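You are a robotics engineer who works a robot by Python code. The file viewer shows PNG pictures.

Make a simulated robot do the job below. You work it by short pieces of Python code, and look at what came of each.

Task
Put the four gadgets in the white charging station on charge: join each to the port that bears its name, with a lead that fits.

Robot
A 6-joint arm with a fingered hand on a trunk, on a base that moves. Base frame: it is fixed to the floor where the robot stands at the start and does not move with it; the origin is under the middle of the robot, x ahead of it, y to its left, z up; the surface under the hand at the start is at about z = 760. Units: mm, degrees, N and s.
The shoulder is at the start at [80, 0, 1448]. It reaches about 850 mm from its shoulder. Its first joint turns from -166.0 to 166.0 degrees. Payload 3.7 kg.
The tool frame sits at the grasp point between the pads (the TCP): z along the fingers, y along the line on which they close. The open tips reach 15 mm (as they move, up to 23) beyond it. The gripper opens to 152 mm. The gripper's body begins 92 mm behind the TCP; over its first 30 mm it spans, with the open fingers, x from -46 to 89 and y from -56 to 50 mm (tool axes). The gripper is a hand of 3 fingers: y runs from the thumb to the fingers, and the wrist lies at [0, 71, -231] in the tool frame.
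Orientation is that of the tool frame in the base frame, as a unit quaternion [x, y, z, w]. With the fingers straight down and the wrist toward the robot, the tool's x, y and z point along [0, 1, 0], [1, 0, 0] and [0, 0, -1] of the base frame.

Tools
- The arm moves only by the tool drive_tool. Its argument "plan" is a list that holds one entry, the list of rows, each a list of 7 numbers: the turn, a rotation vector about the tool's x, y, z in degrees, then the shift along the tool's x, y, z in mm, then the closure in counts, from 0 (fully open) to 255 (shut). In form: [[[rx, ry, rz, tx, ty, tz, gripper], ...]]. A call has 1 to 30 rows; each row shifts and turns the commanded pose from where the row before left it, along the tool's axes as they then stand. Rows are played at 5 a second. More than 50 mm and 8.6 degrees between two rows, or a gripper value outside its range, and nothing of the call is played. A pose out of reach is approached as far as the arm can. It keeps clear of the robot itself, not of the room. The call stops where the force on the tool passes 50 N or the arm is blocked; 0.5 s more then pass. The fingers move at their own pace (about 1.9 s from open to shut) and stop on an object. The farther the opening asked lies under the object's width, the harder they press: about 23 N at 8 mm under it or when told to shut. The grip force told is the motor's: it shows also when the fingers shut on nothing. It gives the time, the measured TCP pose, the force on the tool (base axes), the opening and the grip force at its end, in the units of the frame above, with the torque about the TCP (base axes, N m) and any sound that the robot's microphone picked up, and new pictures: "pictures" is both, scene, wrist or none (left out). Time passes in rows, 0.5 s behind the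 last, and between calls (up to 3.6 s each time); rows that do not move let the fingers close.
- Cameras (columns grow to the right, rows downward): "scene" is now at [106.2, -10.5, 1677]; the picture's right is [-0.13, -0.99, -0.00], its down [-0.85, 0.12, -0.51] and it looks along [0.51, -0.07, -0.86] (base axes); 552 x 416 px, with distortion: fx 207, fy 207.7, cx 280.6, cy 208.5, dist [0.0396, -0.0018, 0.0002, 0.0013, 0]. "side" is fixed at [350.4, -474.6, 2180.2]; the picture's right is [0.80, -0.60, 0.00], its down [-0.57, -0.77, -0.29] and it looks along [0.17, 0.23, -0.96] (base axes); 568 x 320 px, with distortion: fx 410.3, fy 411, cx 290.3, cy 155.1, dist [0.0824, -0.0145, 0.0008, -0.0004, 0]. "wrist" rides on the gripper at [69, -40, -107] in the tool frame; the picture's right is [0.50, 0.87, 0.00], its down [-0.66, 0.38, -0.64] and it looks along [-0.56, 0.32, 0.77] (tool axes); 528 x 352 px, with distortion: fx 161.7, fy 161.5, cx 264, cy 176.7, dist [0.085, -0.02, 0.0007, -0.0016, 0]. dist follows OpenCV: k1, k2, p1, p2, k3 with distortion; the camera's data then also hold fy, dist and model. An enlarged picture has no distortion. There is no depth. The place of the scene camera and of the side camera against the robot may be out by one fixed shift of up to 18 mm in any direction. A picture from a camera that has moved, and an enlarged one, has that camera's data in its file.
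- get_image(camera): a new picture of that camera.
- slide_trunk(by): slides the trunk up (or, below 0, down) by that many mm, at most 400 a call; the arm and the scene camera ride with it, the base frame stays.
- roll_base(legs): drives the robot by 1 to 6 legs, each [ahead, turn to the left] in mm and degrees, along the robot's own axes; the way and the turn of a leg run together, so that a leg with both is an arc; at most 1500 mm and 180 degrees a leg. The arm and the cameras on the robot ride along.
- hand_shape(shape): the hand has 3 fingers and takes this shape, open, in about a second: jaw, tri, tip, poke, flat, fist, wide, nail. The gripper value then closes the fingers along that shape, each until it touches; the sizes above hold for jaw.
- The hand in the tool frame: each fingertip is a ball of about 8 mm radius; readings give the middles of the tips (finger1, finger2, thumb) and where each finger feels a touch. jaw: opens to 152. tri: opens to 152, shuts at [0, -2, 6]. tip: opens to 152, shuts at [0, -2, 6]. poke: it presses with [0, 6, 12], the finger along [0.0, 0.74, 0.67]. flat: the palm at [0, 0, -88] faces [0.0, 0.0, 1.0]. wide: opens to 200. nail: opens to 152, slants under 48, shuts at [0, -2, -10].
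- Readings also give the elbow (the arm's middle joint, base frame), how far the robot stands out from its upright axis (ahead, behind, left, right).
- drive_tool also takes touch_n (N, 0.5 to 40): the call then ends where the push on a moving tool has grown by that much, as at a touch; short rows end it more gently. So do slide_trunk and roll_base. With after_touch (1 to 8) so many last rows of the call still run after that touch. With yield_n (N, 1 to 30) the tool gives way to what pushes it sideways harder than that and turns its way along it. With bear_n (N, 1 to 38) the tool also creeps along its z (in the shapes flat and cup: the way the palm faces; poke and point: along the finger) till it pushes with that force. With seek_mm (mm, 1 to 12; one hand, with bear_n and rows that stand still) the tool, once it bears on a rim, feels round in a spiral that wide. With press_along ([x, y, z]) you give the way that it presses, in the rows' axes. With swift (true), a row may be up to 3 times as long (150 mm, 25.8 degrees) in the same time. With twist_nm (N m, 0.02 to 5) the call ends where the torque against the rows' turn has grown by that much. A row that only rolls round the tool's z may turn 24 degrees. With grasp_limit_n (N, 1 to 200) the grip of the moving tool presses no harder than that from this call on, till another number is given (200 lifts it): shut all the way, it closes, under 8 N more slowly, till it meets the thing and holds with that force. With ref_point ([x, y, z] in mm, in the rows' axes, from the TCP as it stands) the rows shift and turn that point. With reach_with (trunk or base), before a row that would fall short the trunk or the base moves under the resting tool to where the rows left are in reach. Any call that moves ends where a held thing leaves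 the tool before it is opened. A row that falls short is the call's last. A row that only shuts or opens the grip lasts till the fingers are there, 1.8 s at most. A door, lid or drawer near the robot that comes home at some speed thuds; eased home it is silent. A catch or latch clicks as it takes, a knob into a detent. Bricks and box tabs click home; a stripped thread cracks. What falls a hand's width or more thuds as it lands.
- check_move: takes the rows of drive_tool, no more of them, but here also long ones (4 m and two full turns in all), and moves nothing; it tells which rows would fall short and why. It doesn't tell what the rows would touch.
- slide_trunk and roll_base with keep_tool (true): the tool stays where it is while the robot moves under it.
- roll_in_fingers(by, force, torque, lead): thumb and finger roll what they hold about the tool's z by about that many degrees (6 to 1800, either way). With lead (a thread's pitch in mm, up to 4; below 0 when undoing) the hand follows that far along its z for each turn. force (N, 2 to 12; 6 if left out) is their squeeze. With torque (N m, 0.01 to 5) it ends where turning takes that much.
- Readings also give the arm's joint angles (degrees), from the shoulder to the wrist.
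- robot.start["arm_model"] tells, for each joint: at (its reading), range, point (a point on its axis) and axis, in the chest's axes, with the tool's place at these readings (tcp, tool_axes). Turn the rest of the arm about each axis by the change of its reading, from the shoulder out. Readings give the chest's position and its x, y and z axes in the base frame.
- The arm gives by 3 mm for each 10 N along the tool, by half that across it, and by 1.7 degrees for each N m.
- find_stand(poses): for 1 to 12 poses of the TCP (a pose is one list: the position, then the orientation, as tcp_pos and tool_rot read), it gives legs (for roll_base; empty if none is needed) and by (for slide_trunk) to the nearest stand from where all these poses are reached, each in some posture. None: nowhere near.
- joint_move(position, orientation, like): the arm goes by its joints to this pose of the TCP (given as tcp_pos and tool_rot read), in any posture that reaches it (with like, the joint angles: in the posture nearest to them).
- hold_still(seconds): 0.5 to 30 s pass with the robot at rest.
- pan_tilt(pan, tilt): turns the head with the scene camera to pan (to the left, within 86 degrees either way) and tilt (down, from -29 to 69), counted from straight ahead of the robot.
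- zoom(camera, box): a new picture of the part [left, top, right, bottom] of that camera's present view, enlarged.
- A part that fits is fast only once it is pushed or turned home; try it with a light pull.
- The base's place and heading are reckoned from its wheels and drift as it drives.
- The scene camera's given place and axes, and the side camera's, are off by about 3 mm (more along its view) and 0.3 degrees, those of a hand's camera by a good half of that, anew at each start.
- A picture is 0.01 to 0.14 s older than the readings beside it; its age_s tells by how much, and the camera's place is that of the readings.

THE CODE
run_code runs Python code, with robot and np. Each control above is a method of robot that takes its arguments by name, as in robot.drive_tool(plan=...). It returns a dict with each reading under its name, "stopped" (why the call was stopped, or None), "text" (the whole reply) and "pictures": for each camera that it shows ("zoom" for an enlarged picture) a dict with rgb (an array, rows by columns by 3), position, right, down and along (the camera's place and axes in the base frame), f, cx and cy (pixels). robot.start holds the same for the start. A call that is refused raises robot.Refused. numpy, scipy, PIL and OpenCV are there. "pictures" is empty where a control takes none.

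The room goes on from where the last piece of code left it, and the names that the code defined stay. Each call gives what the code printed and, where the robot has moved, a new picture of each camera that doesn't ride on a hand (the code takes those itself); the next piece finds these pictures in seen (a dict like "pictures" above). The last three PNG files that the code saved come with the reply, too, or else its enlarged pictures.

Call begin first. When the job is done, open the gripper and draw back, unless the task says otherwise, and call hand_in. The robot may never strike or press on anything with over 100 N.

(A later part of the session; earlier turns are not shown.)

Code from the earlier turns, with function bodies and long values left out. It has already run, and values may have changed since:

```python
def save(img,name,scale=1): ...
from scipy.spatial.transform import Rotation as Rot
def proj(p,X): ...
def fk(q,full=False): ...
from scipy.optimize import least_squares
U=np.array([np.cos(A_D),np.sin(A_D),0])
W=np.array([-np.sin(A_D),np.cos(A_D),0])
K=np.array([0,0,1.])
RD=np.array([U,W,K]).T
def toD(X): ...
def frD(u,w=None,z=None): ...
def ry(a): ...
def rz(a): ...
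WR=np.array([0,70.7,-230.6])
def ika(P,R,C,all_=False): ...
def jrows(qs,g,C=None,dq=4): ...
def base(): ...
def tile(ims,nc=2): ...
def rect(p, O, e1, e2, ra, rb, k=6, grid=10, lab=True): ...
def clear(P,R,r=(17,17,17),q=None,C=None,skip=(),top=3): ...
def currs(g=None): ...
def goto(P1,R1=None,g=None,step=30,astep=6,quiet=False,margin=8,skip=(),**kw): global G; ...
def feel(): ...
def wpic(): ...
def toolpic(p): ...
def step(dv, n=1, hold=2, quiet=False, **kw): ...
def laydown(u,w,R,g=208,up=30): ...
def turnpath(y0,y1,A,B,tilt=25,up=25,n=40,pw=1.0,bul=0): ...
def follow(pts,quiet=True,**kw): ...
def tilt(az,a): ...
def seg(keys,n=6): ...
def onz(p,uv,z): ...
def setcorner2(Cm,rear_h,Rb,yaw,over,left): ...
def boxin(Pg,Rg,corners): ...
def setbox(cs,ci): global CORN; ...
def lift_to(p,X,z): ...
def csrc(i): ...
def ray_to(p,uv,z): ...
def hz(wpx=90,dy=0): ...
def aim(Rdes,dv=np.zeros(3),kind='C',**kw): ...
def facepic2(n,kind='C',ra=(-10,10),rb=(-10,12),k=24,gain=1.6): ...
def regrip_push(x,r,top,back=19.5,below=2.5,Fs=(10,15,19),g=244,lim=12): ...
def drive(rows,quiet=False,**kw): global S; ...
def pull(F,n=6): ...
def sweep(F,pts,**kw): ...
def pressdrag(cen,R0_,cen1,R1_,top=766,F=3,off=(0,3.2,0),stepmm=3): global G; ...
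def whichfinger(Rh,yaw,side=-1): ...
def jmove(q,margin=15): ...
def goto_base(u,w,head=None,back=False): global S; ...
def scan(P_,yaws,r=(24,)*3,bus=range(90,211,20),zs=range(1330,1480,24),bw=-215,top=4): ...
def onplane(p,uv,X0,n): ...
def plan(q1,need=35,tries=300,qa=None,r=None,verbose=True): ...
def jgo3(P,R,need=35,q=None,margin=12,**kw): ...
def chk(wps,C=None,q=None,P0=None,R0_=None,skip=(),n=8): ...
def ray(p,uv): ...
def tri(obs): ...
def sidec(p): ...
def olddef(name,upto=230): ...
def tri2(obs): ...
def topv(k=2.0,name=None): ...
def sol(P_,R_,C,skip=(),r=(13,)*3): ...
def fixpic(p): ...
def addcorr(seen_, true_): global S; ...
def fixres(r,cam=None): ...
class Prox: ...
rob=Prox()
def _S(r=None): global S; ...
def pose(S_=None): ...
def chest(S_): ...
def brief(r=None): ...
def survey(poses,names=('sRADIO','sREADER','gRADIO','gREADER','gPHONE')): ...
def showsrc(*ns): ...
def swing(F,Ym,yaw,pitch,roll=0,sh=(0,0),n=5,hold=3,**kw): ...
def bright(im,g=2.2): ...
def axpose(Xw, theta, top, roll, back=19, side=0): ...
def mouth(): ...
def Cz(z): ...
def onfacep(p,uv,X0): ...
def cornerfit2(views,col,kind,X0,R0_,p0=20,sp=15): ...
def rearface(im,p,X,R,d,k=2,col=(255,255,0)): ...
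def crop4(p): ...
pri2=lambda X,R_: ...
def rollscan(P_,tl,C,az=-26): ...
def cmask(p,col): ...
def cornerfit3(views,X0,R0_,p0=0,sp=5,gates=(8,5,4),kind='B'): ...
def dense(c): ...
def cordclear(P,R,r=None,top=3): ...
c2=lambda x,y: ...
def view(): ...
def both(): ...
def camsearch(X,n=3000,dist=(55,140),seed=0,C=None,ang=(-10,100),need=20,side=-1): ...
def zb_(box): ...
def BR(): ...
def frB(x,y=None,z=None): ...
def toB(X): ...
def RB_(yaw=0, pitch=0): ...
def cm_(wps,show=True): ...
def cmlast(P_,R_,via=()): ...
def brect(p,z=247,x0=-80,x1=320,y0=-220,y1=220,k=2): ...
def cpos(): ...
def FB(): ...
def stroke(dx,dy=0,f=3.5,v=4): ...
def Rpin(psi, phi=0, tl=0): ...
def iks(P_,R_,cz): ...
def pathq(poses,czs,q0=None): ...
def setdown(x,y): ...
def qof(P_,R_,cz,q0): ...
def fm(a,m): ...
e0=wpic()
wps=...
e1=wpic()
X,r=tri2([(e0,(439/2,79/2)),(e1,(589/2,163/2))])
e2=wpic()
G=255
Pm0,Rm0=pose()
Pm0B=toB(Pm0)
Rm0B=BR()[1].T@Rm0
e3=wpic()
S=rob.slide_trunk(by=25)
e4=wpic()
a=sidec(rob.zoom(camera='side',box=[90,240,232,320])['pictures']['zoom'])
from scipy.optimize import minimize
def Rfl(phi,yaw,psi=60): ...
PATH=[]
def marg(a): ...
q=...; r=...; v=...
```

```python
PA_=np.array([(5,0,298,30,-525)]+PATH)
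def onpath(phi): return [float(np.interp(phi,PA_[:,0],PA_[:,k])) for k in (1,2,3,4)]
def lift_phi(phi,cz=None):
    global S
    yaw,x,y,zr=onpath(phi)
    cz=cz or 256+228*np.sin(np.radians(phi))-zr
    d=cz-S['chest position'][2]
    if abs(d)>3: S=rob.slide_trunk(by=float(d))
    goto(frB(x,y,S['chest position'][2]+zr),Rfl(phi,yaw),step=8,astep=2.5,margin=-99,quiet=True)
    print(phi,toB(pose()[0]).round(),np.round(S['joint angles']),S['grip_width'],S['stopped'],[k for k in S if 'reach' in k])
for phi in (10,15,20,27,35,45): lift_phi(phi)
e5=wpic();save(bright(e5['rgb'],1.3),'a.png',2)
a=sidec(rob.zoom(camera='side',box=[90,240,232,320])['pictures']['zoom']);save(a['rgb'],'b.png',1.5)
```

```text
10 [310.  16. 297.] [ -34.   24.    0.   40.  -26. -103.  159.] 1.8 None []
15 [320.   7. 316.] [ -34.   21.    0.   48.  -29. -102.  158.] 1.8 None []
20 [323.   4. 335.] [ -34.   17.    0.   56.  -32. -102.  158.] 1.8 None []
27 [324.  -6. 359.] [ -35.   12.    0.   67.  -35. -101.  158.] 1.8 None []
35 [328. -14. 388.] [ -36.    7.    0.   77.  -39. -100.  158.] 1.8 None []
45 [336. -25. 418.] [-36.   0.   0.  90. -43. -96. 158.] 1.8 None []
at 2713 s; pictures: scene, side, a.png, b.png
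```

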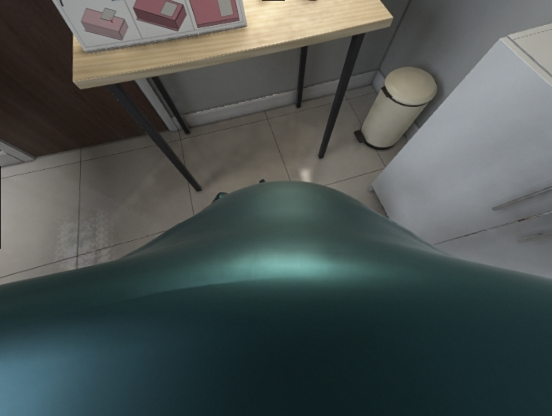

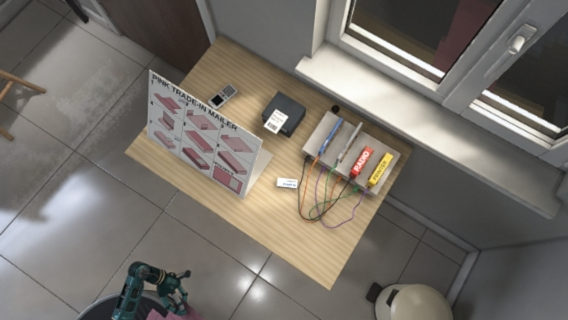

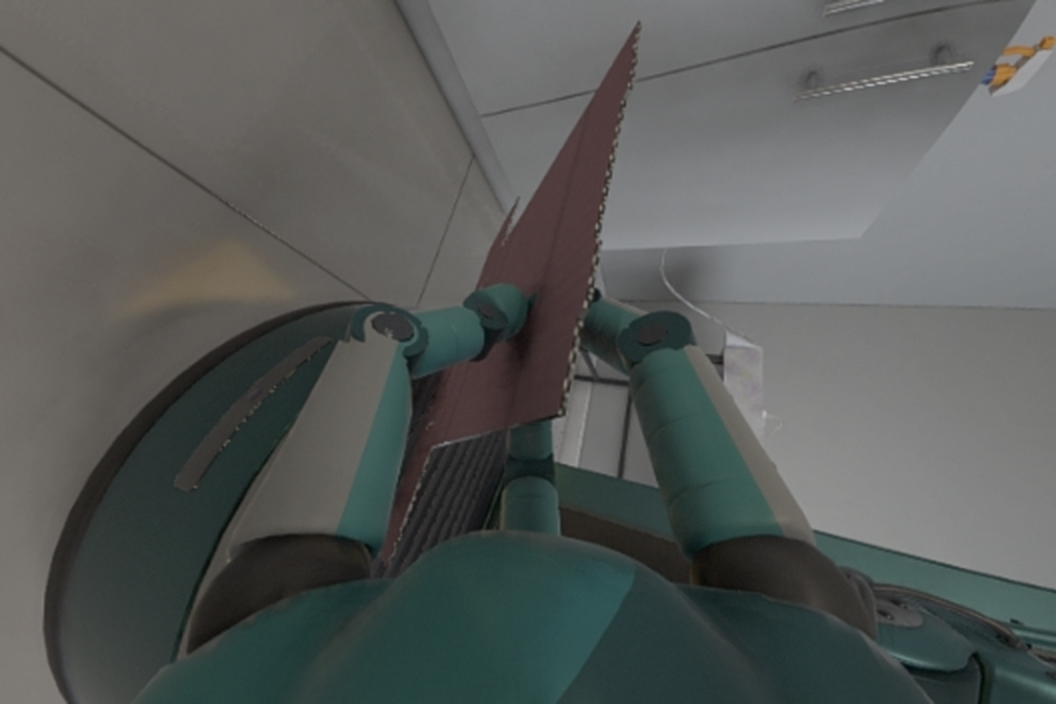

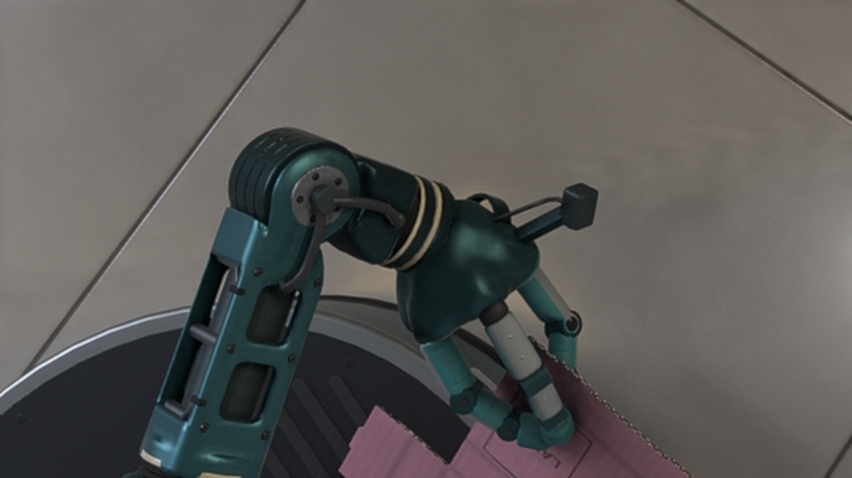

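```python
for phi in (53,61,70,80,92): lift_phi(phi,cz=935)
rob.hold_still(seconds=1)
e6=wpic();save(bright(e6['rgb'],1.3),'a.png',2)
a=sidec(rob.zoom(camera='side',box=[90,220,268,320])['pictures']['zoom']);save(a['rgb'],'b.png',1.5)
```

```text
53 [342. -35. 445.] [-36.  -4.   0.  99. -46. -92. 158.] 1.8 None []
61 [364. -41. 463.] [-34.  -6.   0. 105. -48. -86. 158.] 1.6 None []
70 [386. -42. 488.] [-33.  -6.   0. 110. -50. -82. 159.] 1.6 None []
80 [414. -47. 526.] [-30.  -6.   0. 117. -51. -76. 158.] 1.6 None []
92 [453. -56. 557.] [-23.  -6.   0. 121. -48. -65. 158.] 1.9 None []
at 2723 s; pictures: scene, side, a.png, b.png
```

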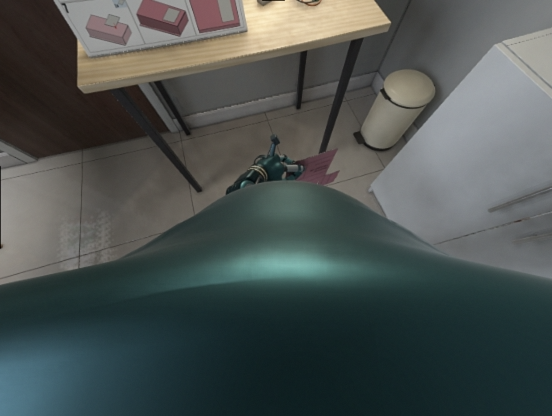

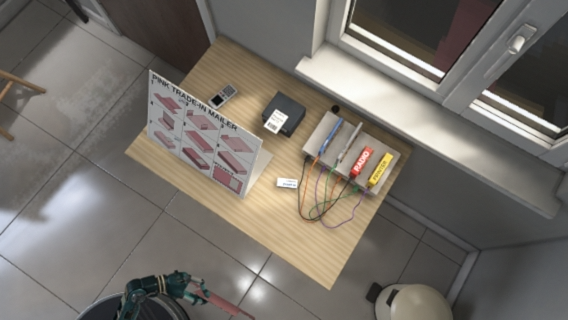

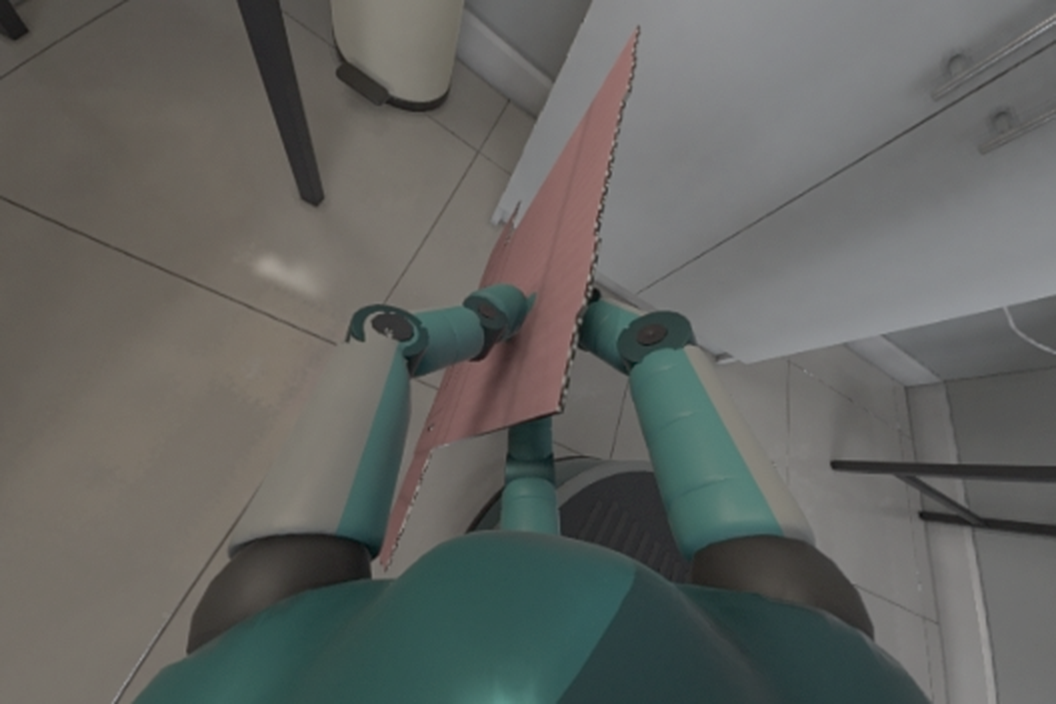

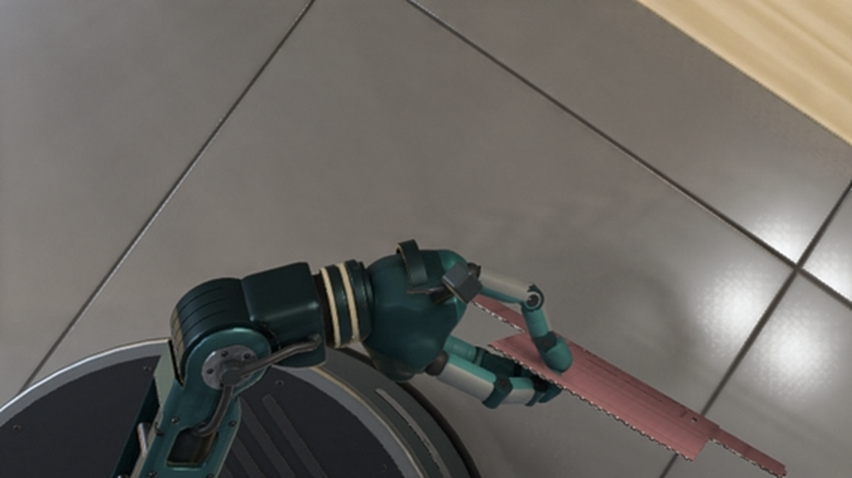

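```python
MPT=np.array([[0,-89.5,0],[0,89.5,0],[166,89.5,0],[167,159,0],[167,-159,0.]])
# mailer frame: columns a (length), b (left when lying on base), n=a x b
a_=np.array([-1,.039,0]);a_/=np.linalg.norm(a_);b_=np.array([.039,1,0]);b_/=np.linalg.norm(b_)
RM0=np.array([a_,b_,np.cross(a_,b_)]).T;EM0=np.array([342,-18,249.])
Rmt=Rm0B.T@RM0;Emt=Rm0B.T@(EM0-Pm0B)
def fitm(pic,uv,idx,E0,R0m):
    tp=toolpic(pic);pin=np.array([0,-2.5,5.5])
    def f(x):
        R=Rot.from_rotvec(x[3:]).as_matrix()@R0m;E=E0+x[:3]
        r=(proj(tp,E+MPT[idx]@R.T)-np.array(uv)/2).ravel()
        return np.r_[r,(pin-E)@R[:,2]*1.0,x[:3]/10]
    r=least_squares(f,np.zeros(6));R=Rot.from_rotvec(r.x[3:]).as_matrix()@R0m;E=E0+r.x[:3]
    print('res',r.fun.round(1),'dE',r.x[:3].round(1),'drot',np.degrees(r.x[3:]).round(1),'pinch in mailer',(R.T@(pin-E)).round(1));return E,R
Emt,Rmt=fitm(e6,[(638,27),(560,413),(432,447),(385,570),(519,202)],[0,1,2,3,4],Emt,Rmt)
OUT=np.array([[0,-89.5,0],[0,89.5,0],[166,89.5,0],[167,160,0],[258,160,0],[258,89,0],[275,89,0],[275,-89,0],[258,-89,0],[258,-160,0],[167,-160,0],[166,-89.5,0.]])
def mout(P,R): return P+(Emt+OUT@Rmt.T)@R.T
def RMD(yaw=0,pit=0): return RD@rz(yaw)@ry(pit)   # a along +u, b along +w, n up (PHONE side) ; pit>0 far edge down
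def toolfor(E,RM):
    R=RM@Rmt.T;return E-R@Emt,R
print(toD(RD[:,0]),toD(RD[:,1]))
Pf,Rf_=toolfor(frD(85,-447,762),RMD(2));print(toD(Pf).round(),toD(Rf_[:,2]).round(2),toD(Rf_[:,1]).round(2),toD(Pf+Rf_@WR).round())
def Cat(u,w,h,cz): return frD(u,w,cz),RD@rz(h)
for u,w in ((-466,-123),(-420,-20),(-380,50),(-330,100),(-280,150)):
    for cz in (800,900,1000):
        ss=[fm(a,m) for a,m in ika(Pf,Rf_,Cat(u,w,-20,cz),True) if abs(a[0])<110 and a[3]>0]
        print(u,w,cz,ss)
```

```text
res [-0.   1.2 -0.2 -0.5  0.2  0.   0.3  1.5  1.  -3.4 -0.4 -0.2  0.4  0.1] dE [-2.2  4.2  1.5] drot [ 2.6 -0.2  3.5] pinch in mailer [45.1 42.  -0.4]
[ 1. -0.  0.] [-0.  1.  0.]
[ 126. -399.  759.] [ 0.49 -0.87  0.  ] [ 0.02  0.   -1.  ] [  13. -198.  687.]
-466 -123 800 [([-13, 30, 106, -101, -39, -116], 41), ([-13, 30, 106, 79, 39, 64], 16)]
-466 -123 900 [([-13, 22, 96, -120, -46, -91], 44), ([-13, 22, 96, 60, 46, 89], 9)]
-466 -123 1000 [([-13, 19, 79, -133, -58, -70], 31), ([-13, 19, 79, 47, 58, 110], -3)]
-420 -20 800 [([3, 28, 111, -87, -28, -119], 36), ([3, 28, 111, 93, 28, 61], 27)]
-420 -20 900 [([3, 19, 101, -119, -33, -82], 45), ([3, 19, 101, 61, 33, 98], 22)]
-420 -20 1000 [([3, 15, 84, -139, -46, -57], 25), ([3, 15, 84, 41, 46, 123], 9)]
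-380 50 800 [([15, 27, 111, -75, -21, -122], 36), ([15, 27, 111, 105, 21, 58], 34)]
-380 50 900 [([15, 19, 101, -123, -24, -71], 41), ([15, 19, 101, 57, 24, 109], 31)]
-380 50 1000 [([15, 15, 84, -147, -39, -43], 17), ([15, 15, 84, 33, 39, 137], 16)]
-330 100 800 [([25, 27, 113, -56, -15, -134], 34), ([25, 27, 113, 124, 15, 46], 34)]
-330 100 900 [([25, 18, 103, -132, -16, -56], 32), ([25, 18, 103, 48, 16, 124], 39)]
-330 100 1000 [([25, 14, 86, -158, -34, -28], 6), ([25, 14, 86, 22, 34, 152], 20)]
-280 150 800 [([36, 28, 111, -26, -9, -156], 16), ([36, 28, 111, 154, 9, 24], 10)]
-280 150 900 [([36, 19, 101, -159, -11, -23], 5), ([36, 19, 101, 21, 11, 157], 15)]
-280 150 1000 [([36, 15, 84, -172, -31, -9], -8), ([36, 15, 84, 8, 31, 171], 1)]
at 2723 s; pictures: none, as the robot has not moved
```

```python
def mdense(P,R):
    X=mout(P,R);X=np.vstack([X,X[:1]]);return np.vstack([X[i]+(X[i+1]-X[i])*t for i in range(len(X)-1) for t in np.linspace(0,1,8,endpoint=False)])
MB={'desk':([218,-676,725],[790,165,760]),'sign':([300,-266,760],[480,145,1035]),'cords':([362,-620,760],[570,-320,850]),'leg':([275,-661,0],[315,-621,760]),'cab':([-1200,-1400,0],[130,-790,1200])}
def mclear(P,R):
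    X=toD(mdense(P,R));o=[]
    for n,(lo,hi) in MB.items():
        d=np.linalg.norm(np.maximum(np.maximum(np.array(lo)-X,X-np.array(hi)),0),axis=1).min();o.append((round(float(d)),n))
    return sorted(o)[:2]
def showq(qs,cz,n=4):
    C=(frB(0,0,cz),BR()[1]);qa=np.array(S['joint angles'],float)
    for q1 in qs:
        q1=np.array(q1,float)
        for t in np.linspace(0,1,n+1)[1:]:
            q=qa+t*(q1-qa);p,R=fk(q);P=C[0]+C[1]@p;R=C[1]@R;RM=R@Rmt
            print(q.round().astype(int)[[0,1,3,4,5,6]],toD(P).round(),'a',toD(RM[:,0]).round(2),'n',toD(RM[:,2]).round(2),mclear(P,R),clear(P,R,currs(),q,C)[0][:2])
        qa=q1
QS=[[-15,2,0,122,10,-30,135],[-13,8,0,120,62,-12,88],[-13,10,0,118,66,12,84],[-13,24,0,101,66,42,82]]
showq(QS,1000)
```

```text
[-21  -4 121 -33 -56 153] [   7. -281.  622.] a [ 0.07  0.17 -0.98] n [0.95 0.29 0.12] [(188, 'desk'), (255, 'leg')] (168.7, 'desk')
[-19  -2 122 -19 -47 147] [  56. -250.  639.] a [ 0.16  0.3  -0.94] n [0.86 0.43 0.28] [(123, 'desk'), (237, 'sign')] (127.6, 'desk')
[-17   0 122  -4 -39 141] [  96. -221.  672.] a [ 0.27  0.42 -0.87] n [0.73 0.5  0.47] [(60, 'desk'), (166, 'sign')] (92.0, 'desk')
[-15   2 122  10 -30 135] [ 124. -202.  719.] a [ 0.38  0.54 -0.75] n [0.57 0.5  0.65] [(5, 'desk'), (97, 'sign')] (62.7, 'desk')
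[-14   4 122  23 -26 123] [ 138. -188.  753.] a [ 0.42  0.57 -0.71] n [0.45 0.54 0.71] [(0, 'desk'), (50, 'sign')] (48.8, 'desk')
[-14   5 121  36 -21 112] [ 148. -181.  789.] a [ 0.48  0.59 -0.65] n [0.34 0.55 0.76] [(0, 'desk'), (12, 'sign')] (48.2, 'desk')
[-14   6 120  49 -16 100] [ 153. -182.  823.] a [ 0.55  0.61 -0.57] n [0.24 0.54 0.81] [(0, 'desk'), (0, 'sign')] (64.3, 'desk')
[-13   8 120  62 -12  88] [ 154. -192.  853.] a [ 0.62  0.61 -0.49] n [0.16 0.5  0.85] [(0, 'desk'), (0, 'sign')] (87.7, 'desk')
[-13   8 120  63  -6  87] [ 151. -212.  865.] a [ 0.69  0.59 -0.42] n [0.15 0.45 0.88] [(0, 'desk'), (0, 'sign')] (95.7, 'desk')
[-13   9 119  64   0  86] [ 147. -232.  875.] a [ 0.75  0.56 -0.35] n [0.14 0.39 0.91] [(0, 'sign'), (18, 'desk')] (102.5, 'desk')
[-13  10 118  65   6  85] [ 141. -253.  882.] a [ 0.81  0.52 -0.28] n [0.12 0.33 0.94] [(0, 'sign'), (22, 'cords')] (109.5, 'desk')
[-13  10 118  66  12  84] [ 133. -273.  887.] a [ 0.86  0.47 -0.22] n [0.1  0.27 0.96] [(0, 'sign'), (24, 'cords')] (116.3, 'desk')
[-13  14 114  66  20  84] [ 139. -300.  891.] a [ 0.91  0.39 -0.15] n [0.08 0.19 0.98] [(0, 'sign'), (27, 'cords')] (113.5, 'desk')
[-13  17 110  66  27  83] [ 143. -325.  894.] a [ 0.95  0.31 -0.09] n [0.05 0.13 0.99] [(0, 'sign'), (33, 'cords')] (113.0, 'desk')
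[-13  20 105  66  34  82] [ 143. -347.  896.] a [ 0.98  0.21 -0.03] n [0.02 0.06 1.  ] [(0, 'sign'), (42, 'cords')] (114.0, 'desk')
[-13  24 101  66  42  82] [ 141. -368.  897.] a [0.99 0.11 0.01] n [-0.01 -0.    1.  ] [(0, 'sign'), (52, 'cords')] (116.1, 'desk')
at 2723 s; pictures: none, as the robot has not moved
```

```python
QS=[[-5,-4,0,122,-20,-50,150],[5,0,0,124,20,-28,128],[5,4,0,124,62,-12,88],[0,6,0,122,66,12,84],[-6,14,0,112,68,40,80]]
showq(QS,1440,3)
```

```text
[-17  -5 121 -39 -60 156] [ -31. -323. 1054.] a [ 0.05  0.14 -0.99] n [0.99 0.13 0.07] [(214, 'desk'), (282, 'cab')] (360.7, 'desk')
[-11  -5 122 -29 -55 153] [ -17. -336. 1052.] a [ 0.11  0.22 -0.97] n [0.98 0.15 0.15] [(176, 'desk'), (267, 'leg')] (350.5, 'desk')
[ -5  -4 122 -20 -50 150] [  -4. -352. 1057.] a [ 0.2   0.29 -0.94] n [0.96 0.15 0.25] [(140, 'desk'), (238, 'leg')] (347.2, 'desk')
[ -2  -3 123  -7 -43 143] [  32. -347. 1083.] a [ 0.3   0.35 -0.89] n [0.89 0.25 0.39] [(95, 'desk'), (182, 'sign')] (349.8, 'desk')
[  2  -1 123   7 -35 135] [  59. -346. 1122.] a [ 0.42  0.4  -0.82] n [0.78 0.3  0.55] [(119, 'sign'), (129, 'cords')] (372.5, 'desk')
[  5   0 124  20 -28 128] [  75. -353. 1169.] a [ 0.55  0.43 -0.72] n [0.65 0.32 0.69] [(74, 'sign'), (156, 'cords')] (386.8, 'sign')
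[  5   1 124  34 -23 115] [  89. -344. 1211.] a [ 0.62  0.43 -0.66] n [0.53 0.39 0.75] [(49, 'sign'), (218, 'cords')] (392.4, 'sign')
[  5   3 124  48 -17 101] [  94. -342. 1252.] a [ 0.7   0.41 -0.58] n [0.41 0.43 0.81] [(93, 'sign'), (287, 'cords')] (407.3, 'sign')
[  5   4 124  62 -12  88] [  92. -349. 1289.] a [ 0.78  0.39 -0.49] n [0.31 0.43 0.85] [(143, 'sign'), (344, 'cords')] (429.6, 'sign')
[  3   5 123  63  -4  87] [  86. -359. 1303.] a [ 0.85  0.36 -0.39] n [0.26 0.37 0.89] [(174, 'sign'), (336, 'cab')] (438.8, 'sign')
[  2   5 123  65   4  85] [  78. -370. 1314.] a [ 0.9   0.32 -0.3 ] n [0.21 0.3  0.93] [(204, 'sign'), (326, 'cab')] (447.3, 'sign')
[  0   6 122  66  12  84] [  69. -381. 1321.] a [ 0.94  0.26 -0.22] n [0.15 0.24 0.96] [(230, 'sign'), (307, 'cab')] (456.0, 'sign')
[ -2   9 119  67  21  83] [  68. -396. 1323.] a [ 0.97  0.19 -0.13] n [0.11 0.16 0.98] [(250, 'sign'), (276, 'cab')] (455.4, 'sign')
[ -4  11 115  67  31  81] [  65. -408. 1320.] a [ 0.99  0.1  -0.06] n [0.05 0.08 1.  ] [(244, 'cab'), (268, 'sign')] (454.7, 'sign')
[ -6  14 112  68  40  80] [  61. -417. 1314.] a [ 1.    0.01 -0.  ] n [0. 0. 1.] [(212, 'cab'), (285, 'sign')] (453.5, 'sign')
at 2723 s; pictures: none, as the robot has not moved
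```

```python
S=rob.slide_trunk(by=260);S=rob.slide_trunk(by=245);base();brief()
QS=[[-3,-4,0,122,-20,-50,150],[9,-2,0,125,20,-28,128],[9,2,0,125,62,-14,88],[2,6,0,122,66,14,84],[-6,14,0,112,68,40,80]]
for q_ in QS[:3]:
    rows,path=jrows([q_],G,dq=2.5);drive(rows+[[0,0,0,0,0,0,G]]*2)
e7=wpic();save(bright(e7['rgb'],1.2),'a.png',2)
```

```text
base D [-466. -123.] head D -17.1 chest [-467. -124. 1438.] out [497.0, 268.0, 304.0, 304.0]
t2730  | D [ -49.1 -310.9 1059.5] F [-0.4  0.  -0.3] T [ 0.    0.03 -0.01] grip 1.9 17.6 q [-23.  -6.   0. 121. -48. -64. 158.] 
t2733  | D [ -11.5 -365.8 1055.3] F [0.6 0.4 0.1] T [-0.01  0.03  0.01] grip 1.9 18.2 q [ -3.  -4.   0. 122. -20. -50. 150.] mean F [ 0.5 -0.4  0.1]
t2737  | D [  48.6 -380.3 1156.5] F [-0.4  0.8  0. ] T [-0.05  0.01  0.  ] grip 1.9 17.5 q [  9.  -2.   0. 125.  20. -28. 128.] mean F [ 0.2  0.4 -0.1]
t2741  | D [  70.8 -372.4 1271. ] F [-0.6  0.1 -0.2] T [ 0.01 -0.01 -0.03] grip 1.9 18.5 q [  9.   2.   0. 125.  61. -14.  89.] mean F [-0.1 -0.   0.1]
at 2741 s; pictures: scene, side, a.png
```

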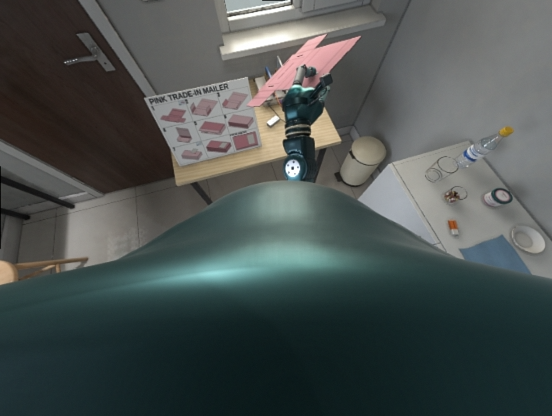

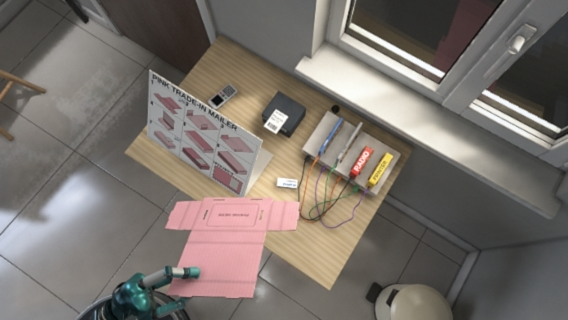

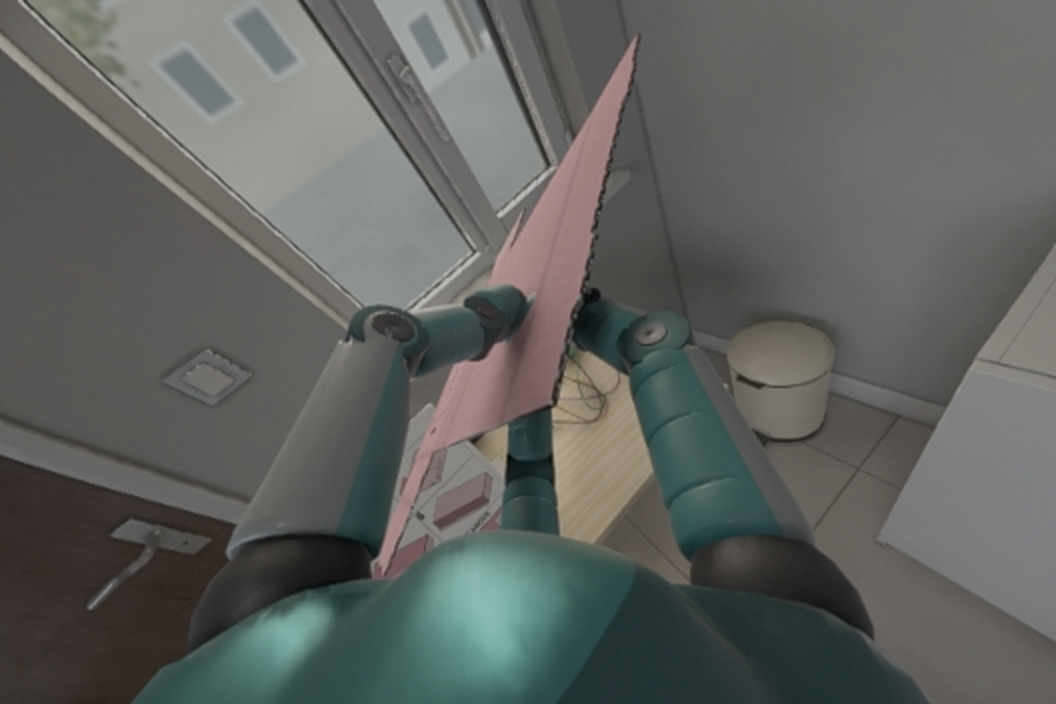

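```python
for q_ in QS[3:]:
    rows,path=jrows([q_],G,dq=2);drive(rows+[[0,0,0,0,0,0,G]]*2)
e8=wpic();save(bright(e8['rgb'],1.2),'a.png',2)
a=sidec(rob.zoom(camera='side',box=[170,190,400,320])['pictures']['zoom']);save(a['rgb'],'b.png',2)
```

```text
t2744  | D [  53.3 -402.4 1320.8] F [-0.7 -0.5 -0.1] T [-0.03  0.04 -0.02] grip 1.9 17.9 q [  2.   6.   0. 122.  65.  14.  86.] mean F [ 0.3  0.1 -0.2]
t2747  | D [  59.6 -417.4 1311.8] F [ 0.3 -0.  -1. ] T [-0.03  0.05  0.02] grip 1.9 17.6 q [ -6.  14.   0. 112.  68.  40.  80.] mean F [ 0.2 -0.2 -0.1]
at 2747 s; pictures: scene, side, a.png, b.png
```

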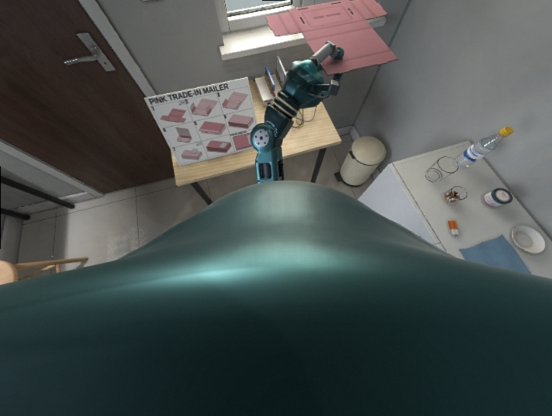

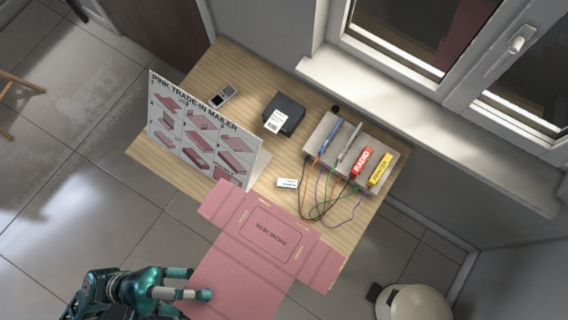

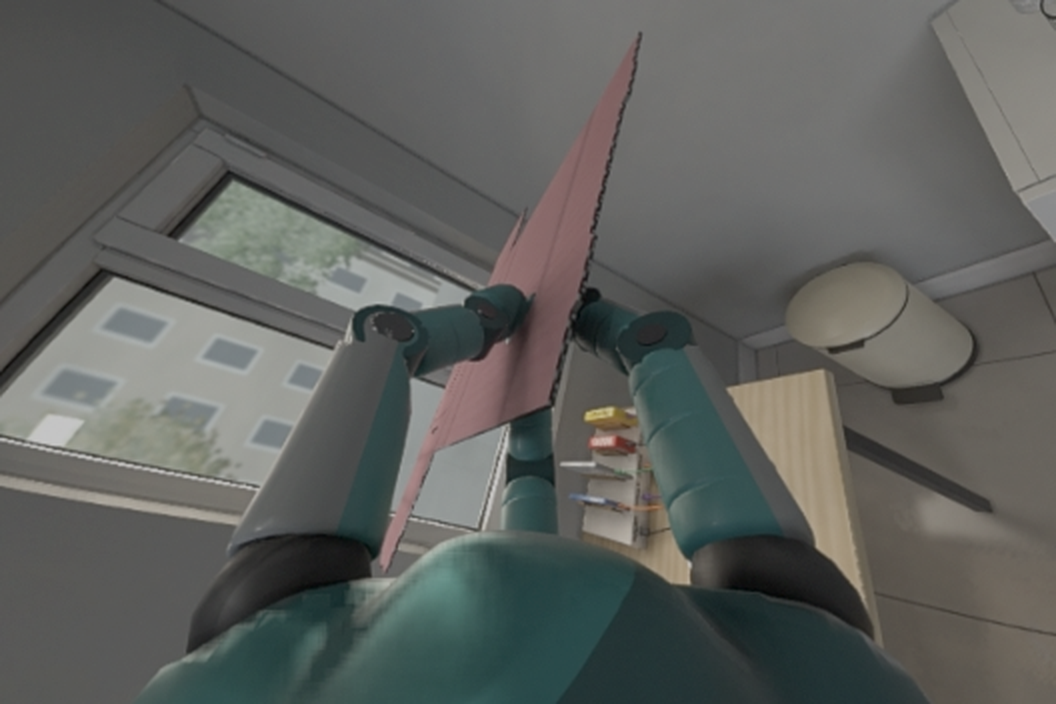

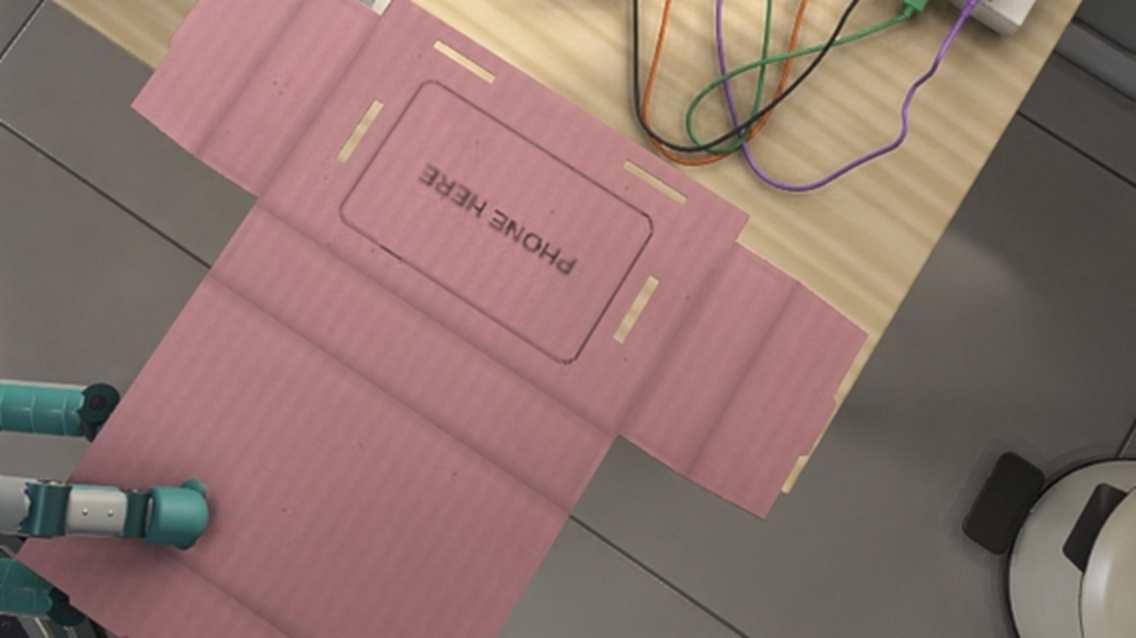

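```python
Emt,Rmt=fitm(e8,[(640,33),(552,406),(436,451),(384,571),(525,209)],[0,1,2,3,4],Emt,Rmt)
P,R=pose();print(toD(mout(P,R)).round())
S=rob.slide_trunk(by=-380);S=rob.slide_trunk(by=-110,touch_n=3);base();brief()
P,R=pose();X=toD(mout(P,R));print(X.round())
a=sidec(rob.zoom(camera='side',box=[190,150,400,320])['pictures']['zoom'])
im=rect(a,frD(0,0,float(X[:,2].mean())),-W,U,(240,700),(0,480),2,20);save(im,'a.png')
save(wpic()['rgb'],'b.png',2)
```

```text
res [-0.1  1.4 -0.2 -0.4 -0.5 -1.   0.7  2.   1.3 -3.5 -0.4 -0.  -0.   0.1] dE [-0.2 -0.1  1. ] drot [-2.1 -0.5 -0.7] pinch in mailer [44.9 42.4 -0.4]
[[  20. -555. 1313.]
 [  16. -376. 1317.]
 [ 182. -373. 1312.]
 [ 182. -302. 1314.]
 [ 273. -301. 1311.]
 [ 274. -371. 1309.]
 [ 291. -371. 1308.]
 [ 295. -549. 1303.]
 [ 278. -549. 1304.]
 [ 279. -620. 1302.]
 [ 188. -622. 1305.]
 [ 186. -552. 1307.]]
base D [-466. -123.] head D -17.1 chest [-467. -123.  952.] out [613.0, 268.0, 304.0, 304.0]
t2760  | D [  60.5 -418.   822.8] F [ 1.  -0.2  0.4] T [-0.    0.02 -0.01] grip 1.9 17.6 q [ -6.  14.   0. 112.  68.  40.  81.] 
[[  21. -556.  824.]
 [  17. -377.  828.]
 [ 183. -373.  823.]
 [ 183. -303.  825.]
 [ 274. -301.  822.]
 [ 275. -372.  820.]
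 [ 292. -372.  819.]
 [ 296. -550.  814.]
 [ 279. -550.  815.]
 [ 280. -621.  813.]
 [ 189. -623.  816.]
 [ 187. -552.  818.]]
at 2760 s; pictures: scene, side, a.png, b.png
```

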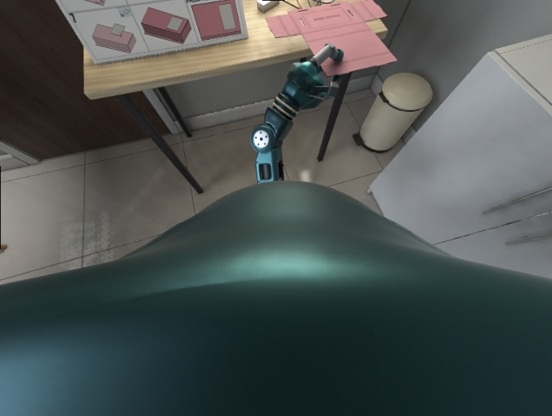

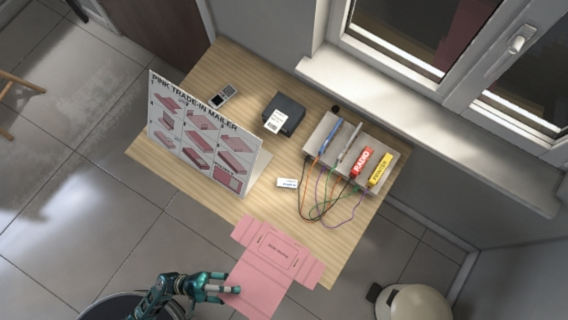

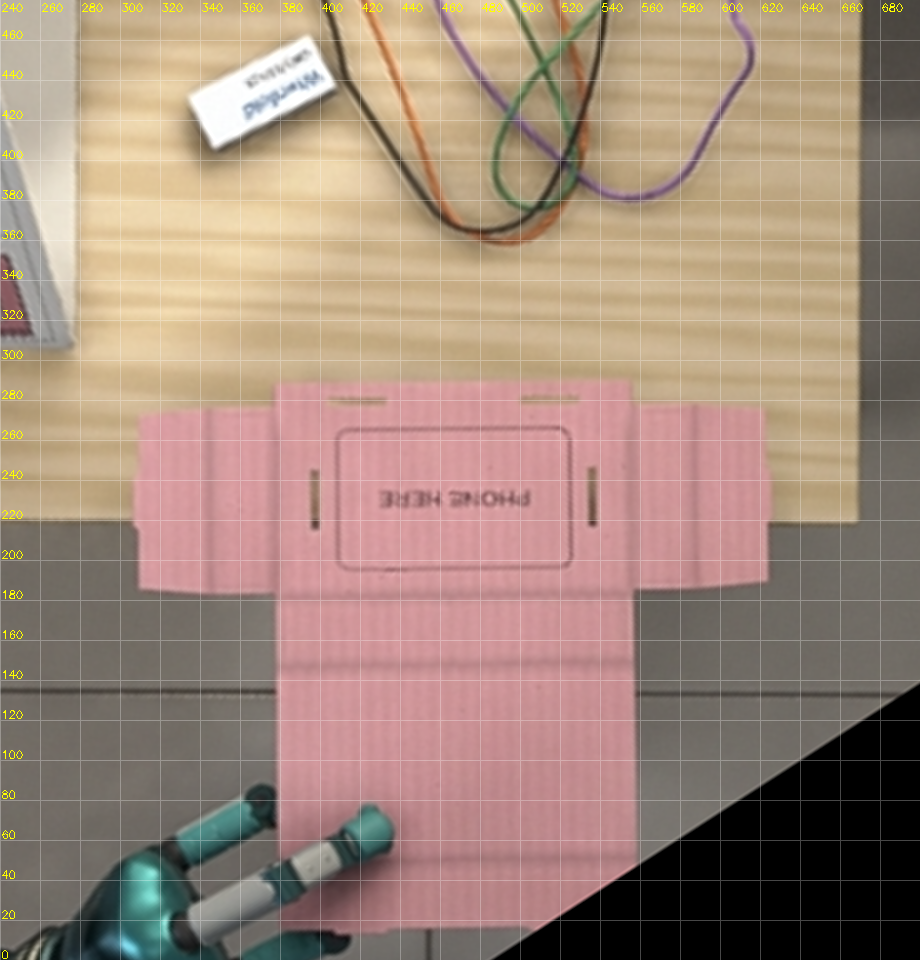

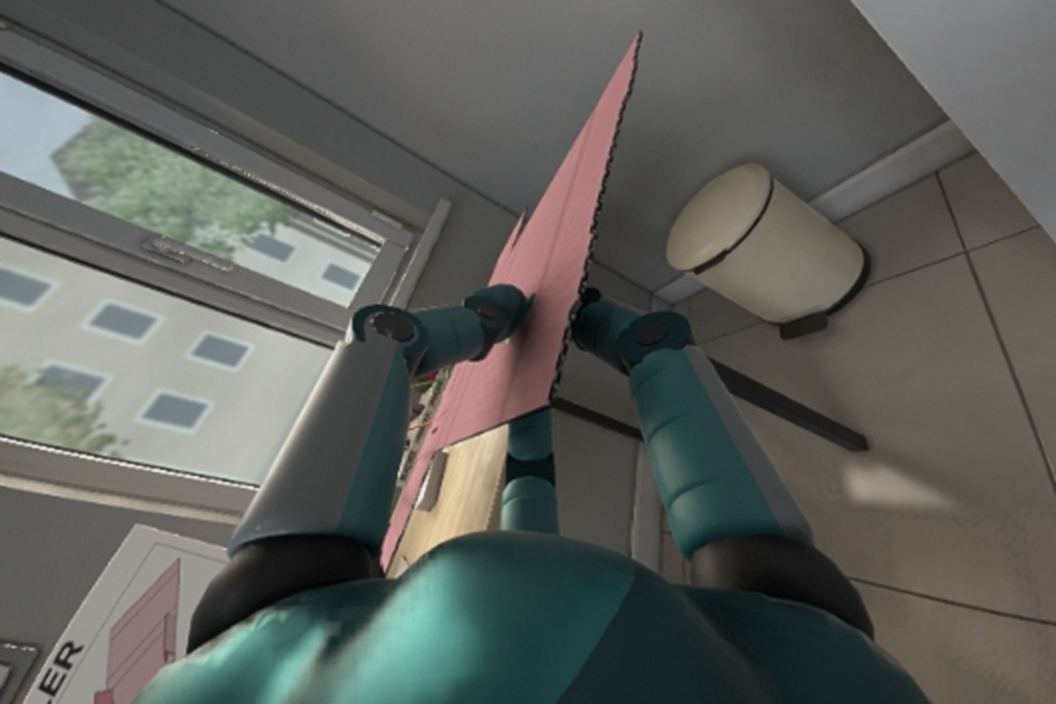

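```python
Pf,Rf_=toolfor(frD(84,-453,845),RMD(2))
print(toD(Pf).round());chk([(Pf,Rf_)])
goto(Pf,Rf_,step=8,astep=2,margin=30)
S=rob.slide_trunk(by=-66,touch_n=2.5);base();brief()
def mview(name='a.png'):
    P,R=pose();X=toD(mout(P,R));print(X[[0,1,4,6,7,9]].round())
    a=sidec(rob.zoom(camera='side',box=[200,170,380,320])['pictures']['zoom'])
    save(rect(a,frD(0,0,max(762,float(X[:,2].mean()))),-W,U,(240,700),(40,440),2.5,20),name)
mview()
```

```text
[ 125. -404.  842.]
[ 125. -404.  842.] [-9 24  0 98 60 44 88] m 11 jump 2 (77.0, 'desk', 'f2')
t2762  | D [ 124.3 -404.5  842. ] F [0.4 0.1 0.8] T [-0.    0.02 -0.01] grip 1.9 17.7 q [-9. 24.  0. 98. 60. 44. 87.] 
base D [-466. -123.] head D -17.1 chest [-467. -124.  886.] out [670.0, 268.0, 304.0, 304.0]
t2767  | D [ 124.1 -404.8  776.3] F [-0.  -0.1  0.7] T [ 0.01 -0.    0.01] grip 1.9 18.2 q [-9. 24.  0. 99. 61. 44. 87.] 
[[  86. -543.  780.]
 [  80. -364.  780.]
 [ 336. -285.  778.]
 [ 355. -355.  778.]
 [ 361. -533.  778.]
 [ 346. -605.  778.]]
at 2767 s; pictures: scene, side, a.png
```

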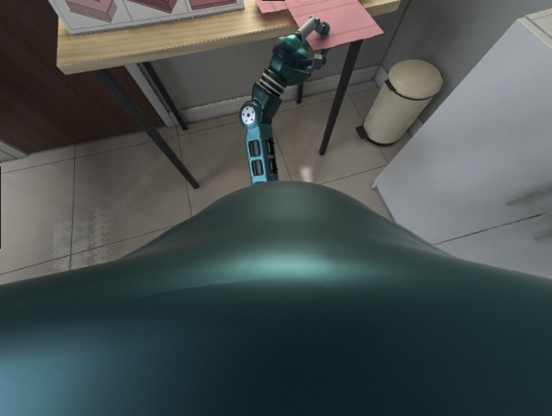

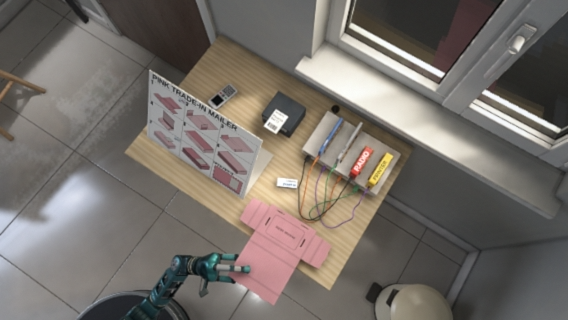

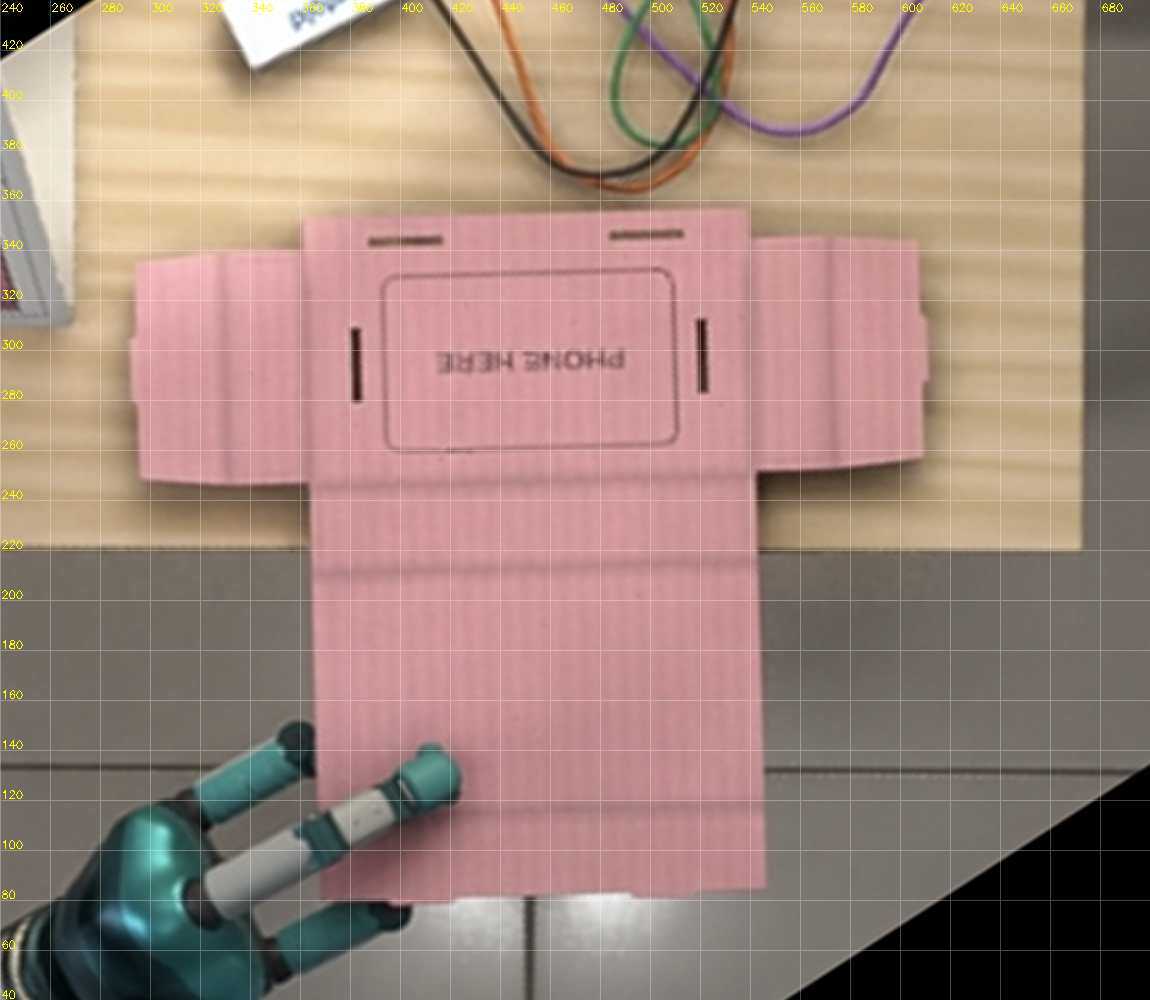

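```python
step(-17*K,9,2,touch_n=2)
step(7*U,4,2,touch_n=2)
mview()
save(wpic()['rgb'],'b.png',2)
```

```text
t2769  | D [ 124.2 -404.6  757.7] F [ 0.3 -0.  -0.6] T [0.03 0.01 0.  ] grip 1.9 17.8 q [-9. 22.  0. 96. 58. 45. 91.] mean F [ 0.1 -0.1 -0.1]
t2770  | D [ 130.9 -404.5  758.4] F [0.5 0.4 0.2] T [-0.02 -0.02  0.03] grip 1.9 17.9 q [-9. 24.  0. 94. 57. 46. 92.] mean F [ 0.1  0.2 -0.2]
[[  93. -543.  762.]
 [  87. -364.  762.]
 [ 342. -284.  760.]
 [ 362. -354.  760.]
 [ 368. -532.  760.]
 [ 354. -604.  760.]]
at 2770 s; pictures: scene, side, a.png, b.png
```

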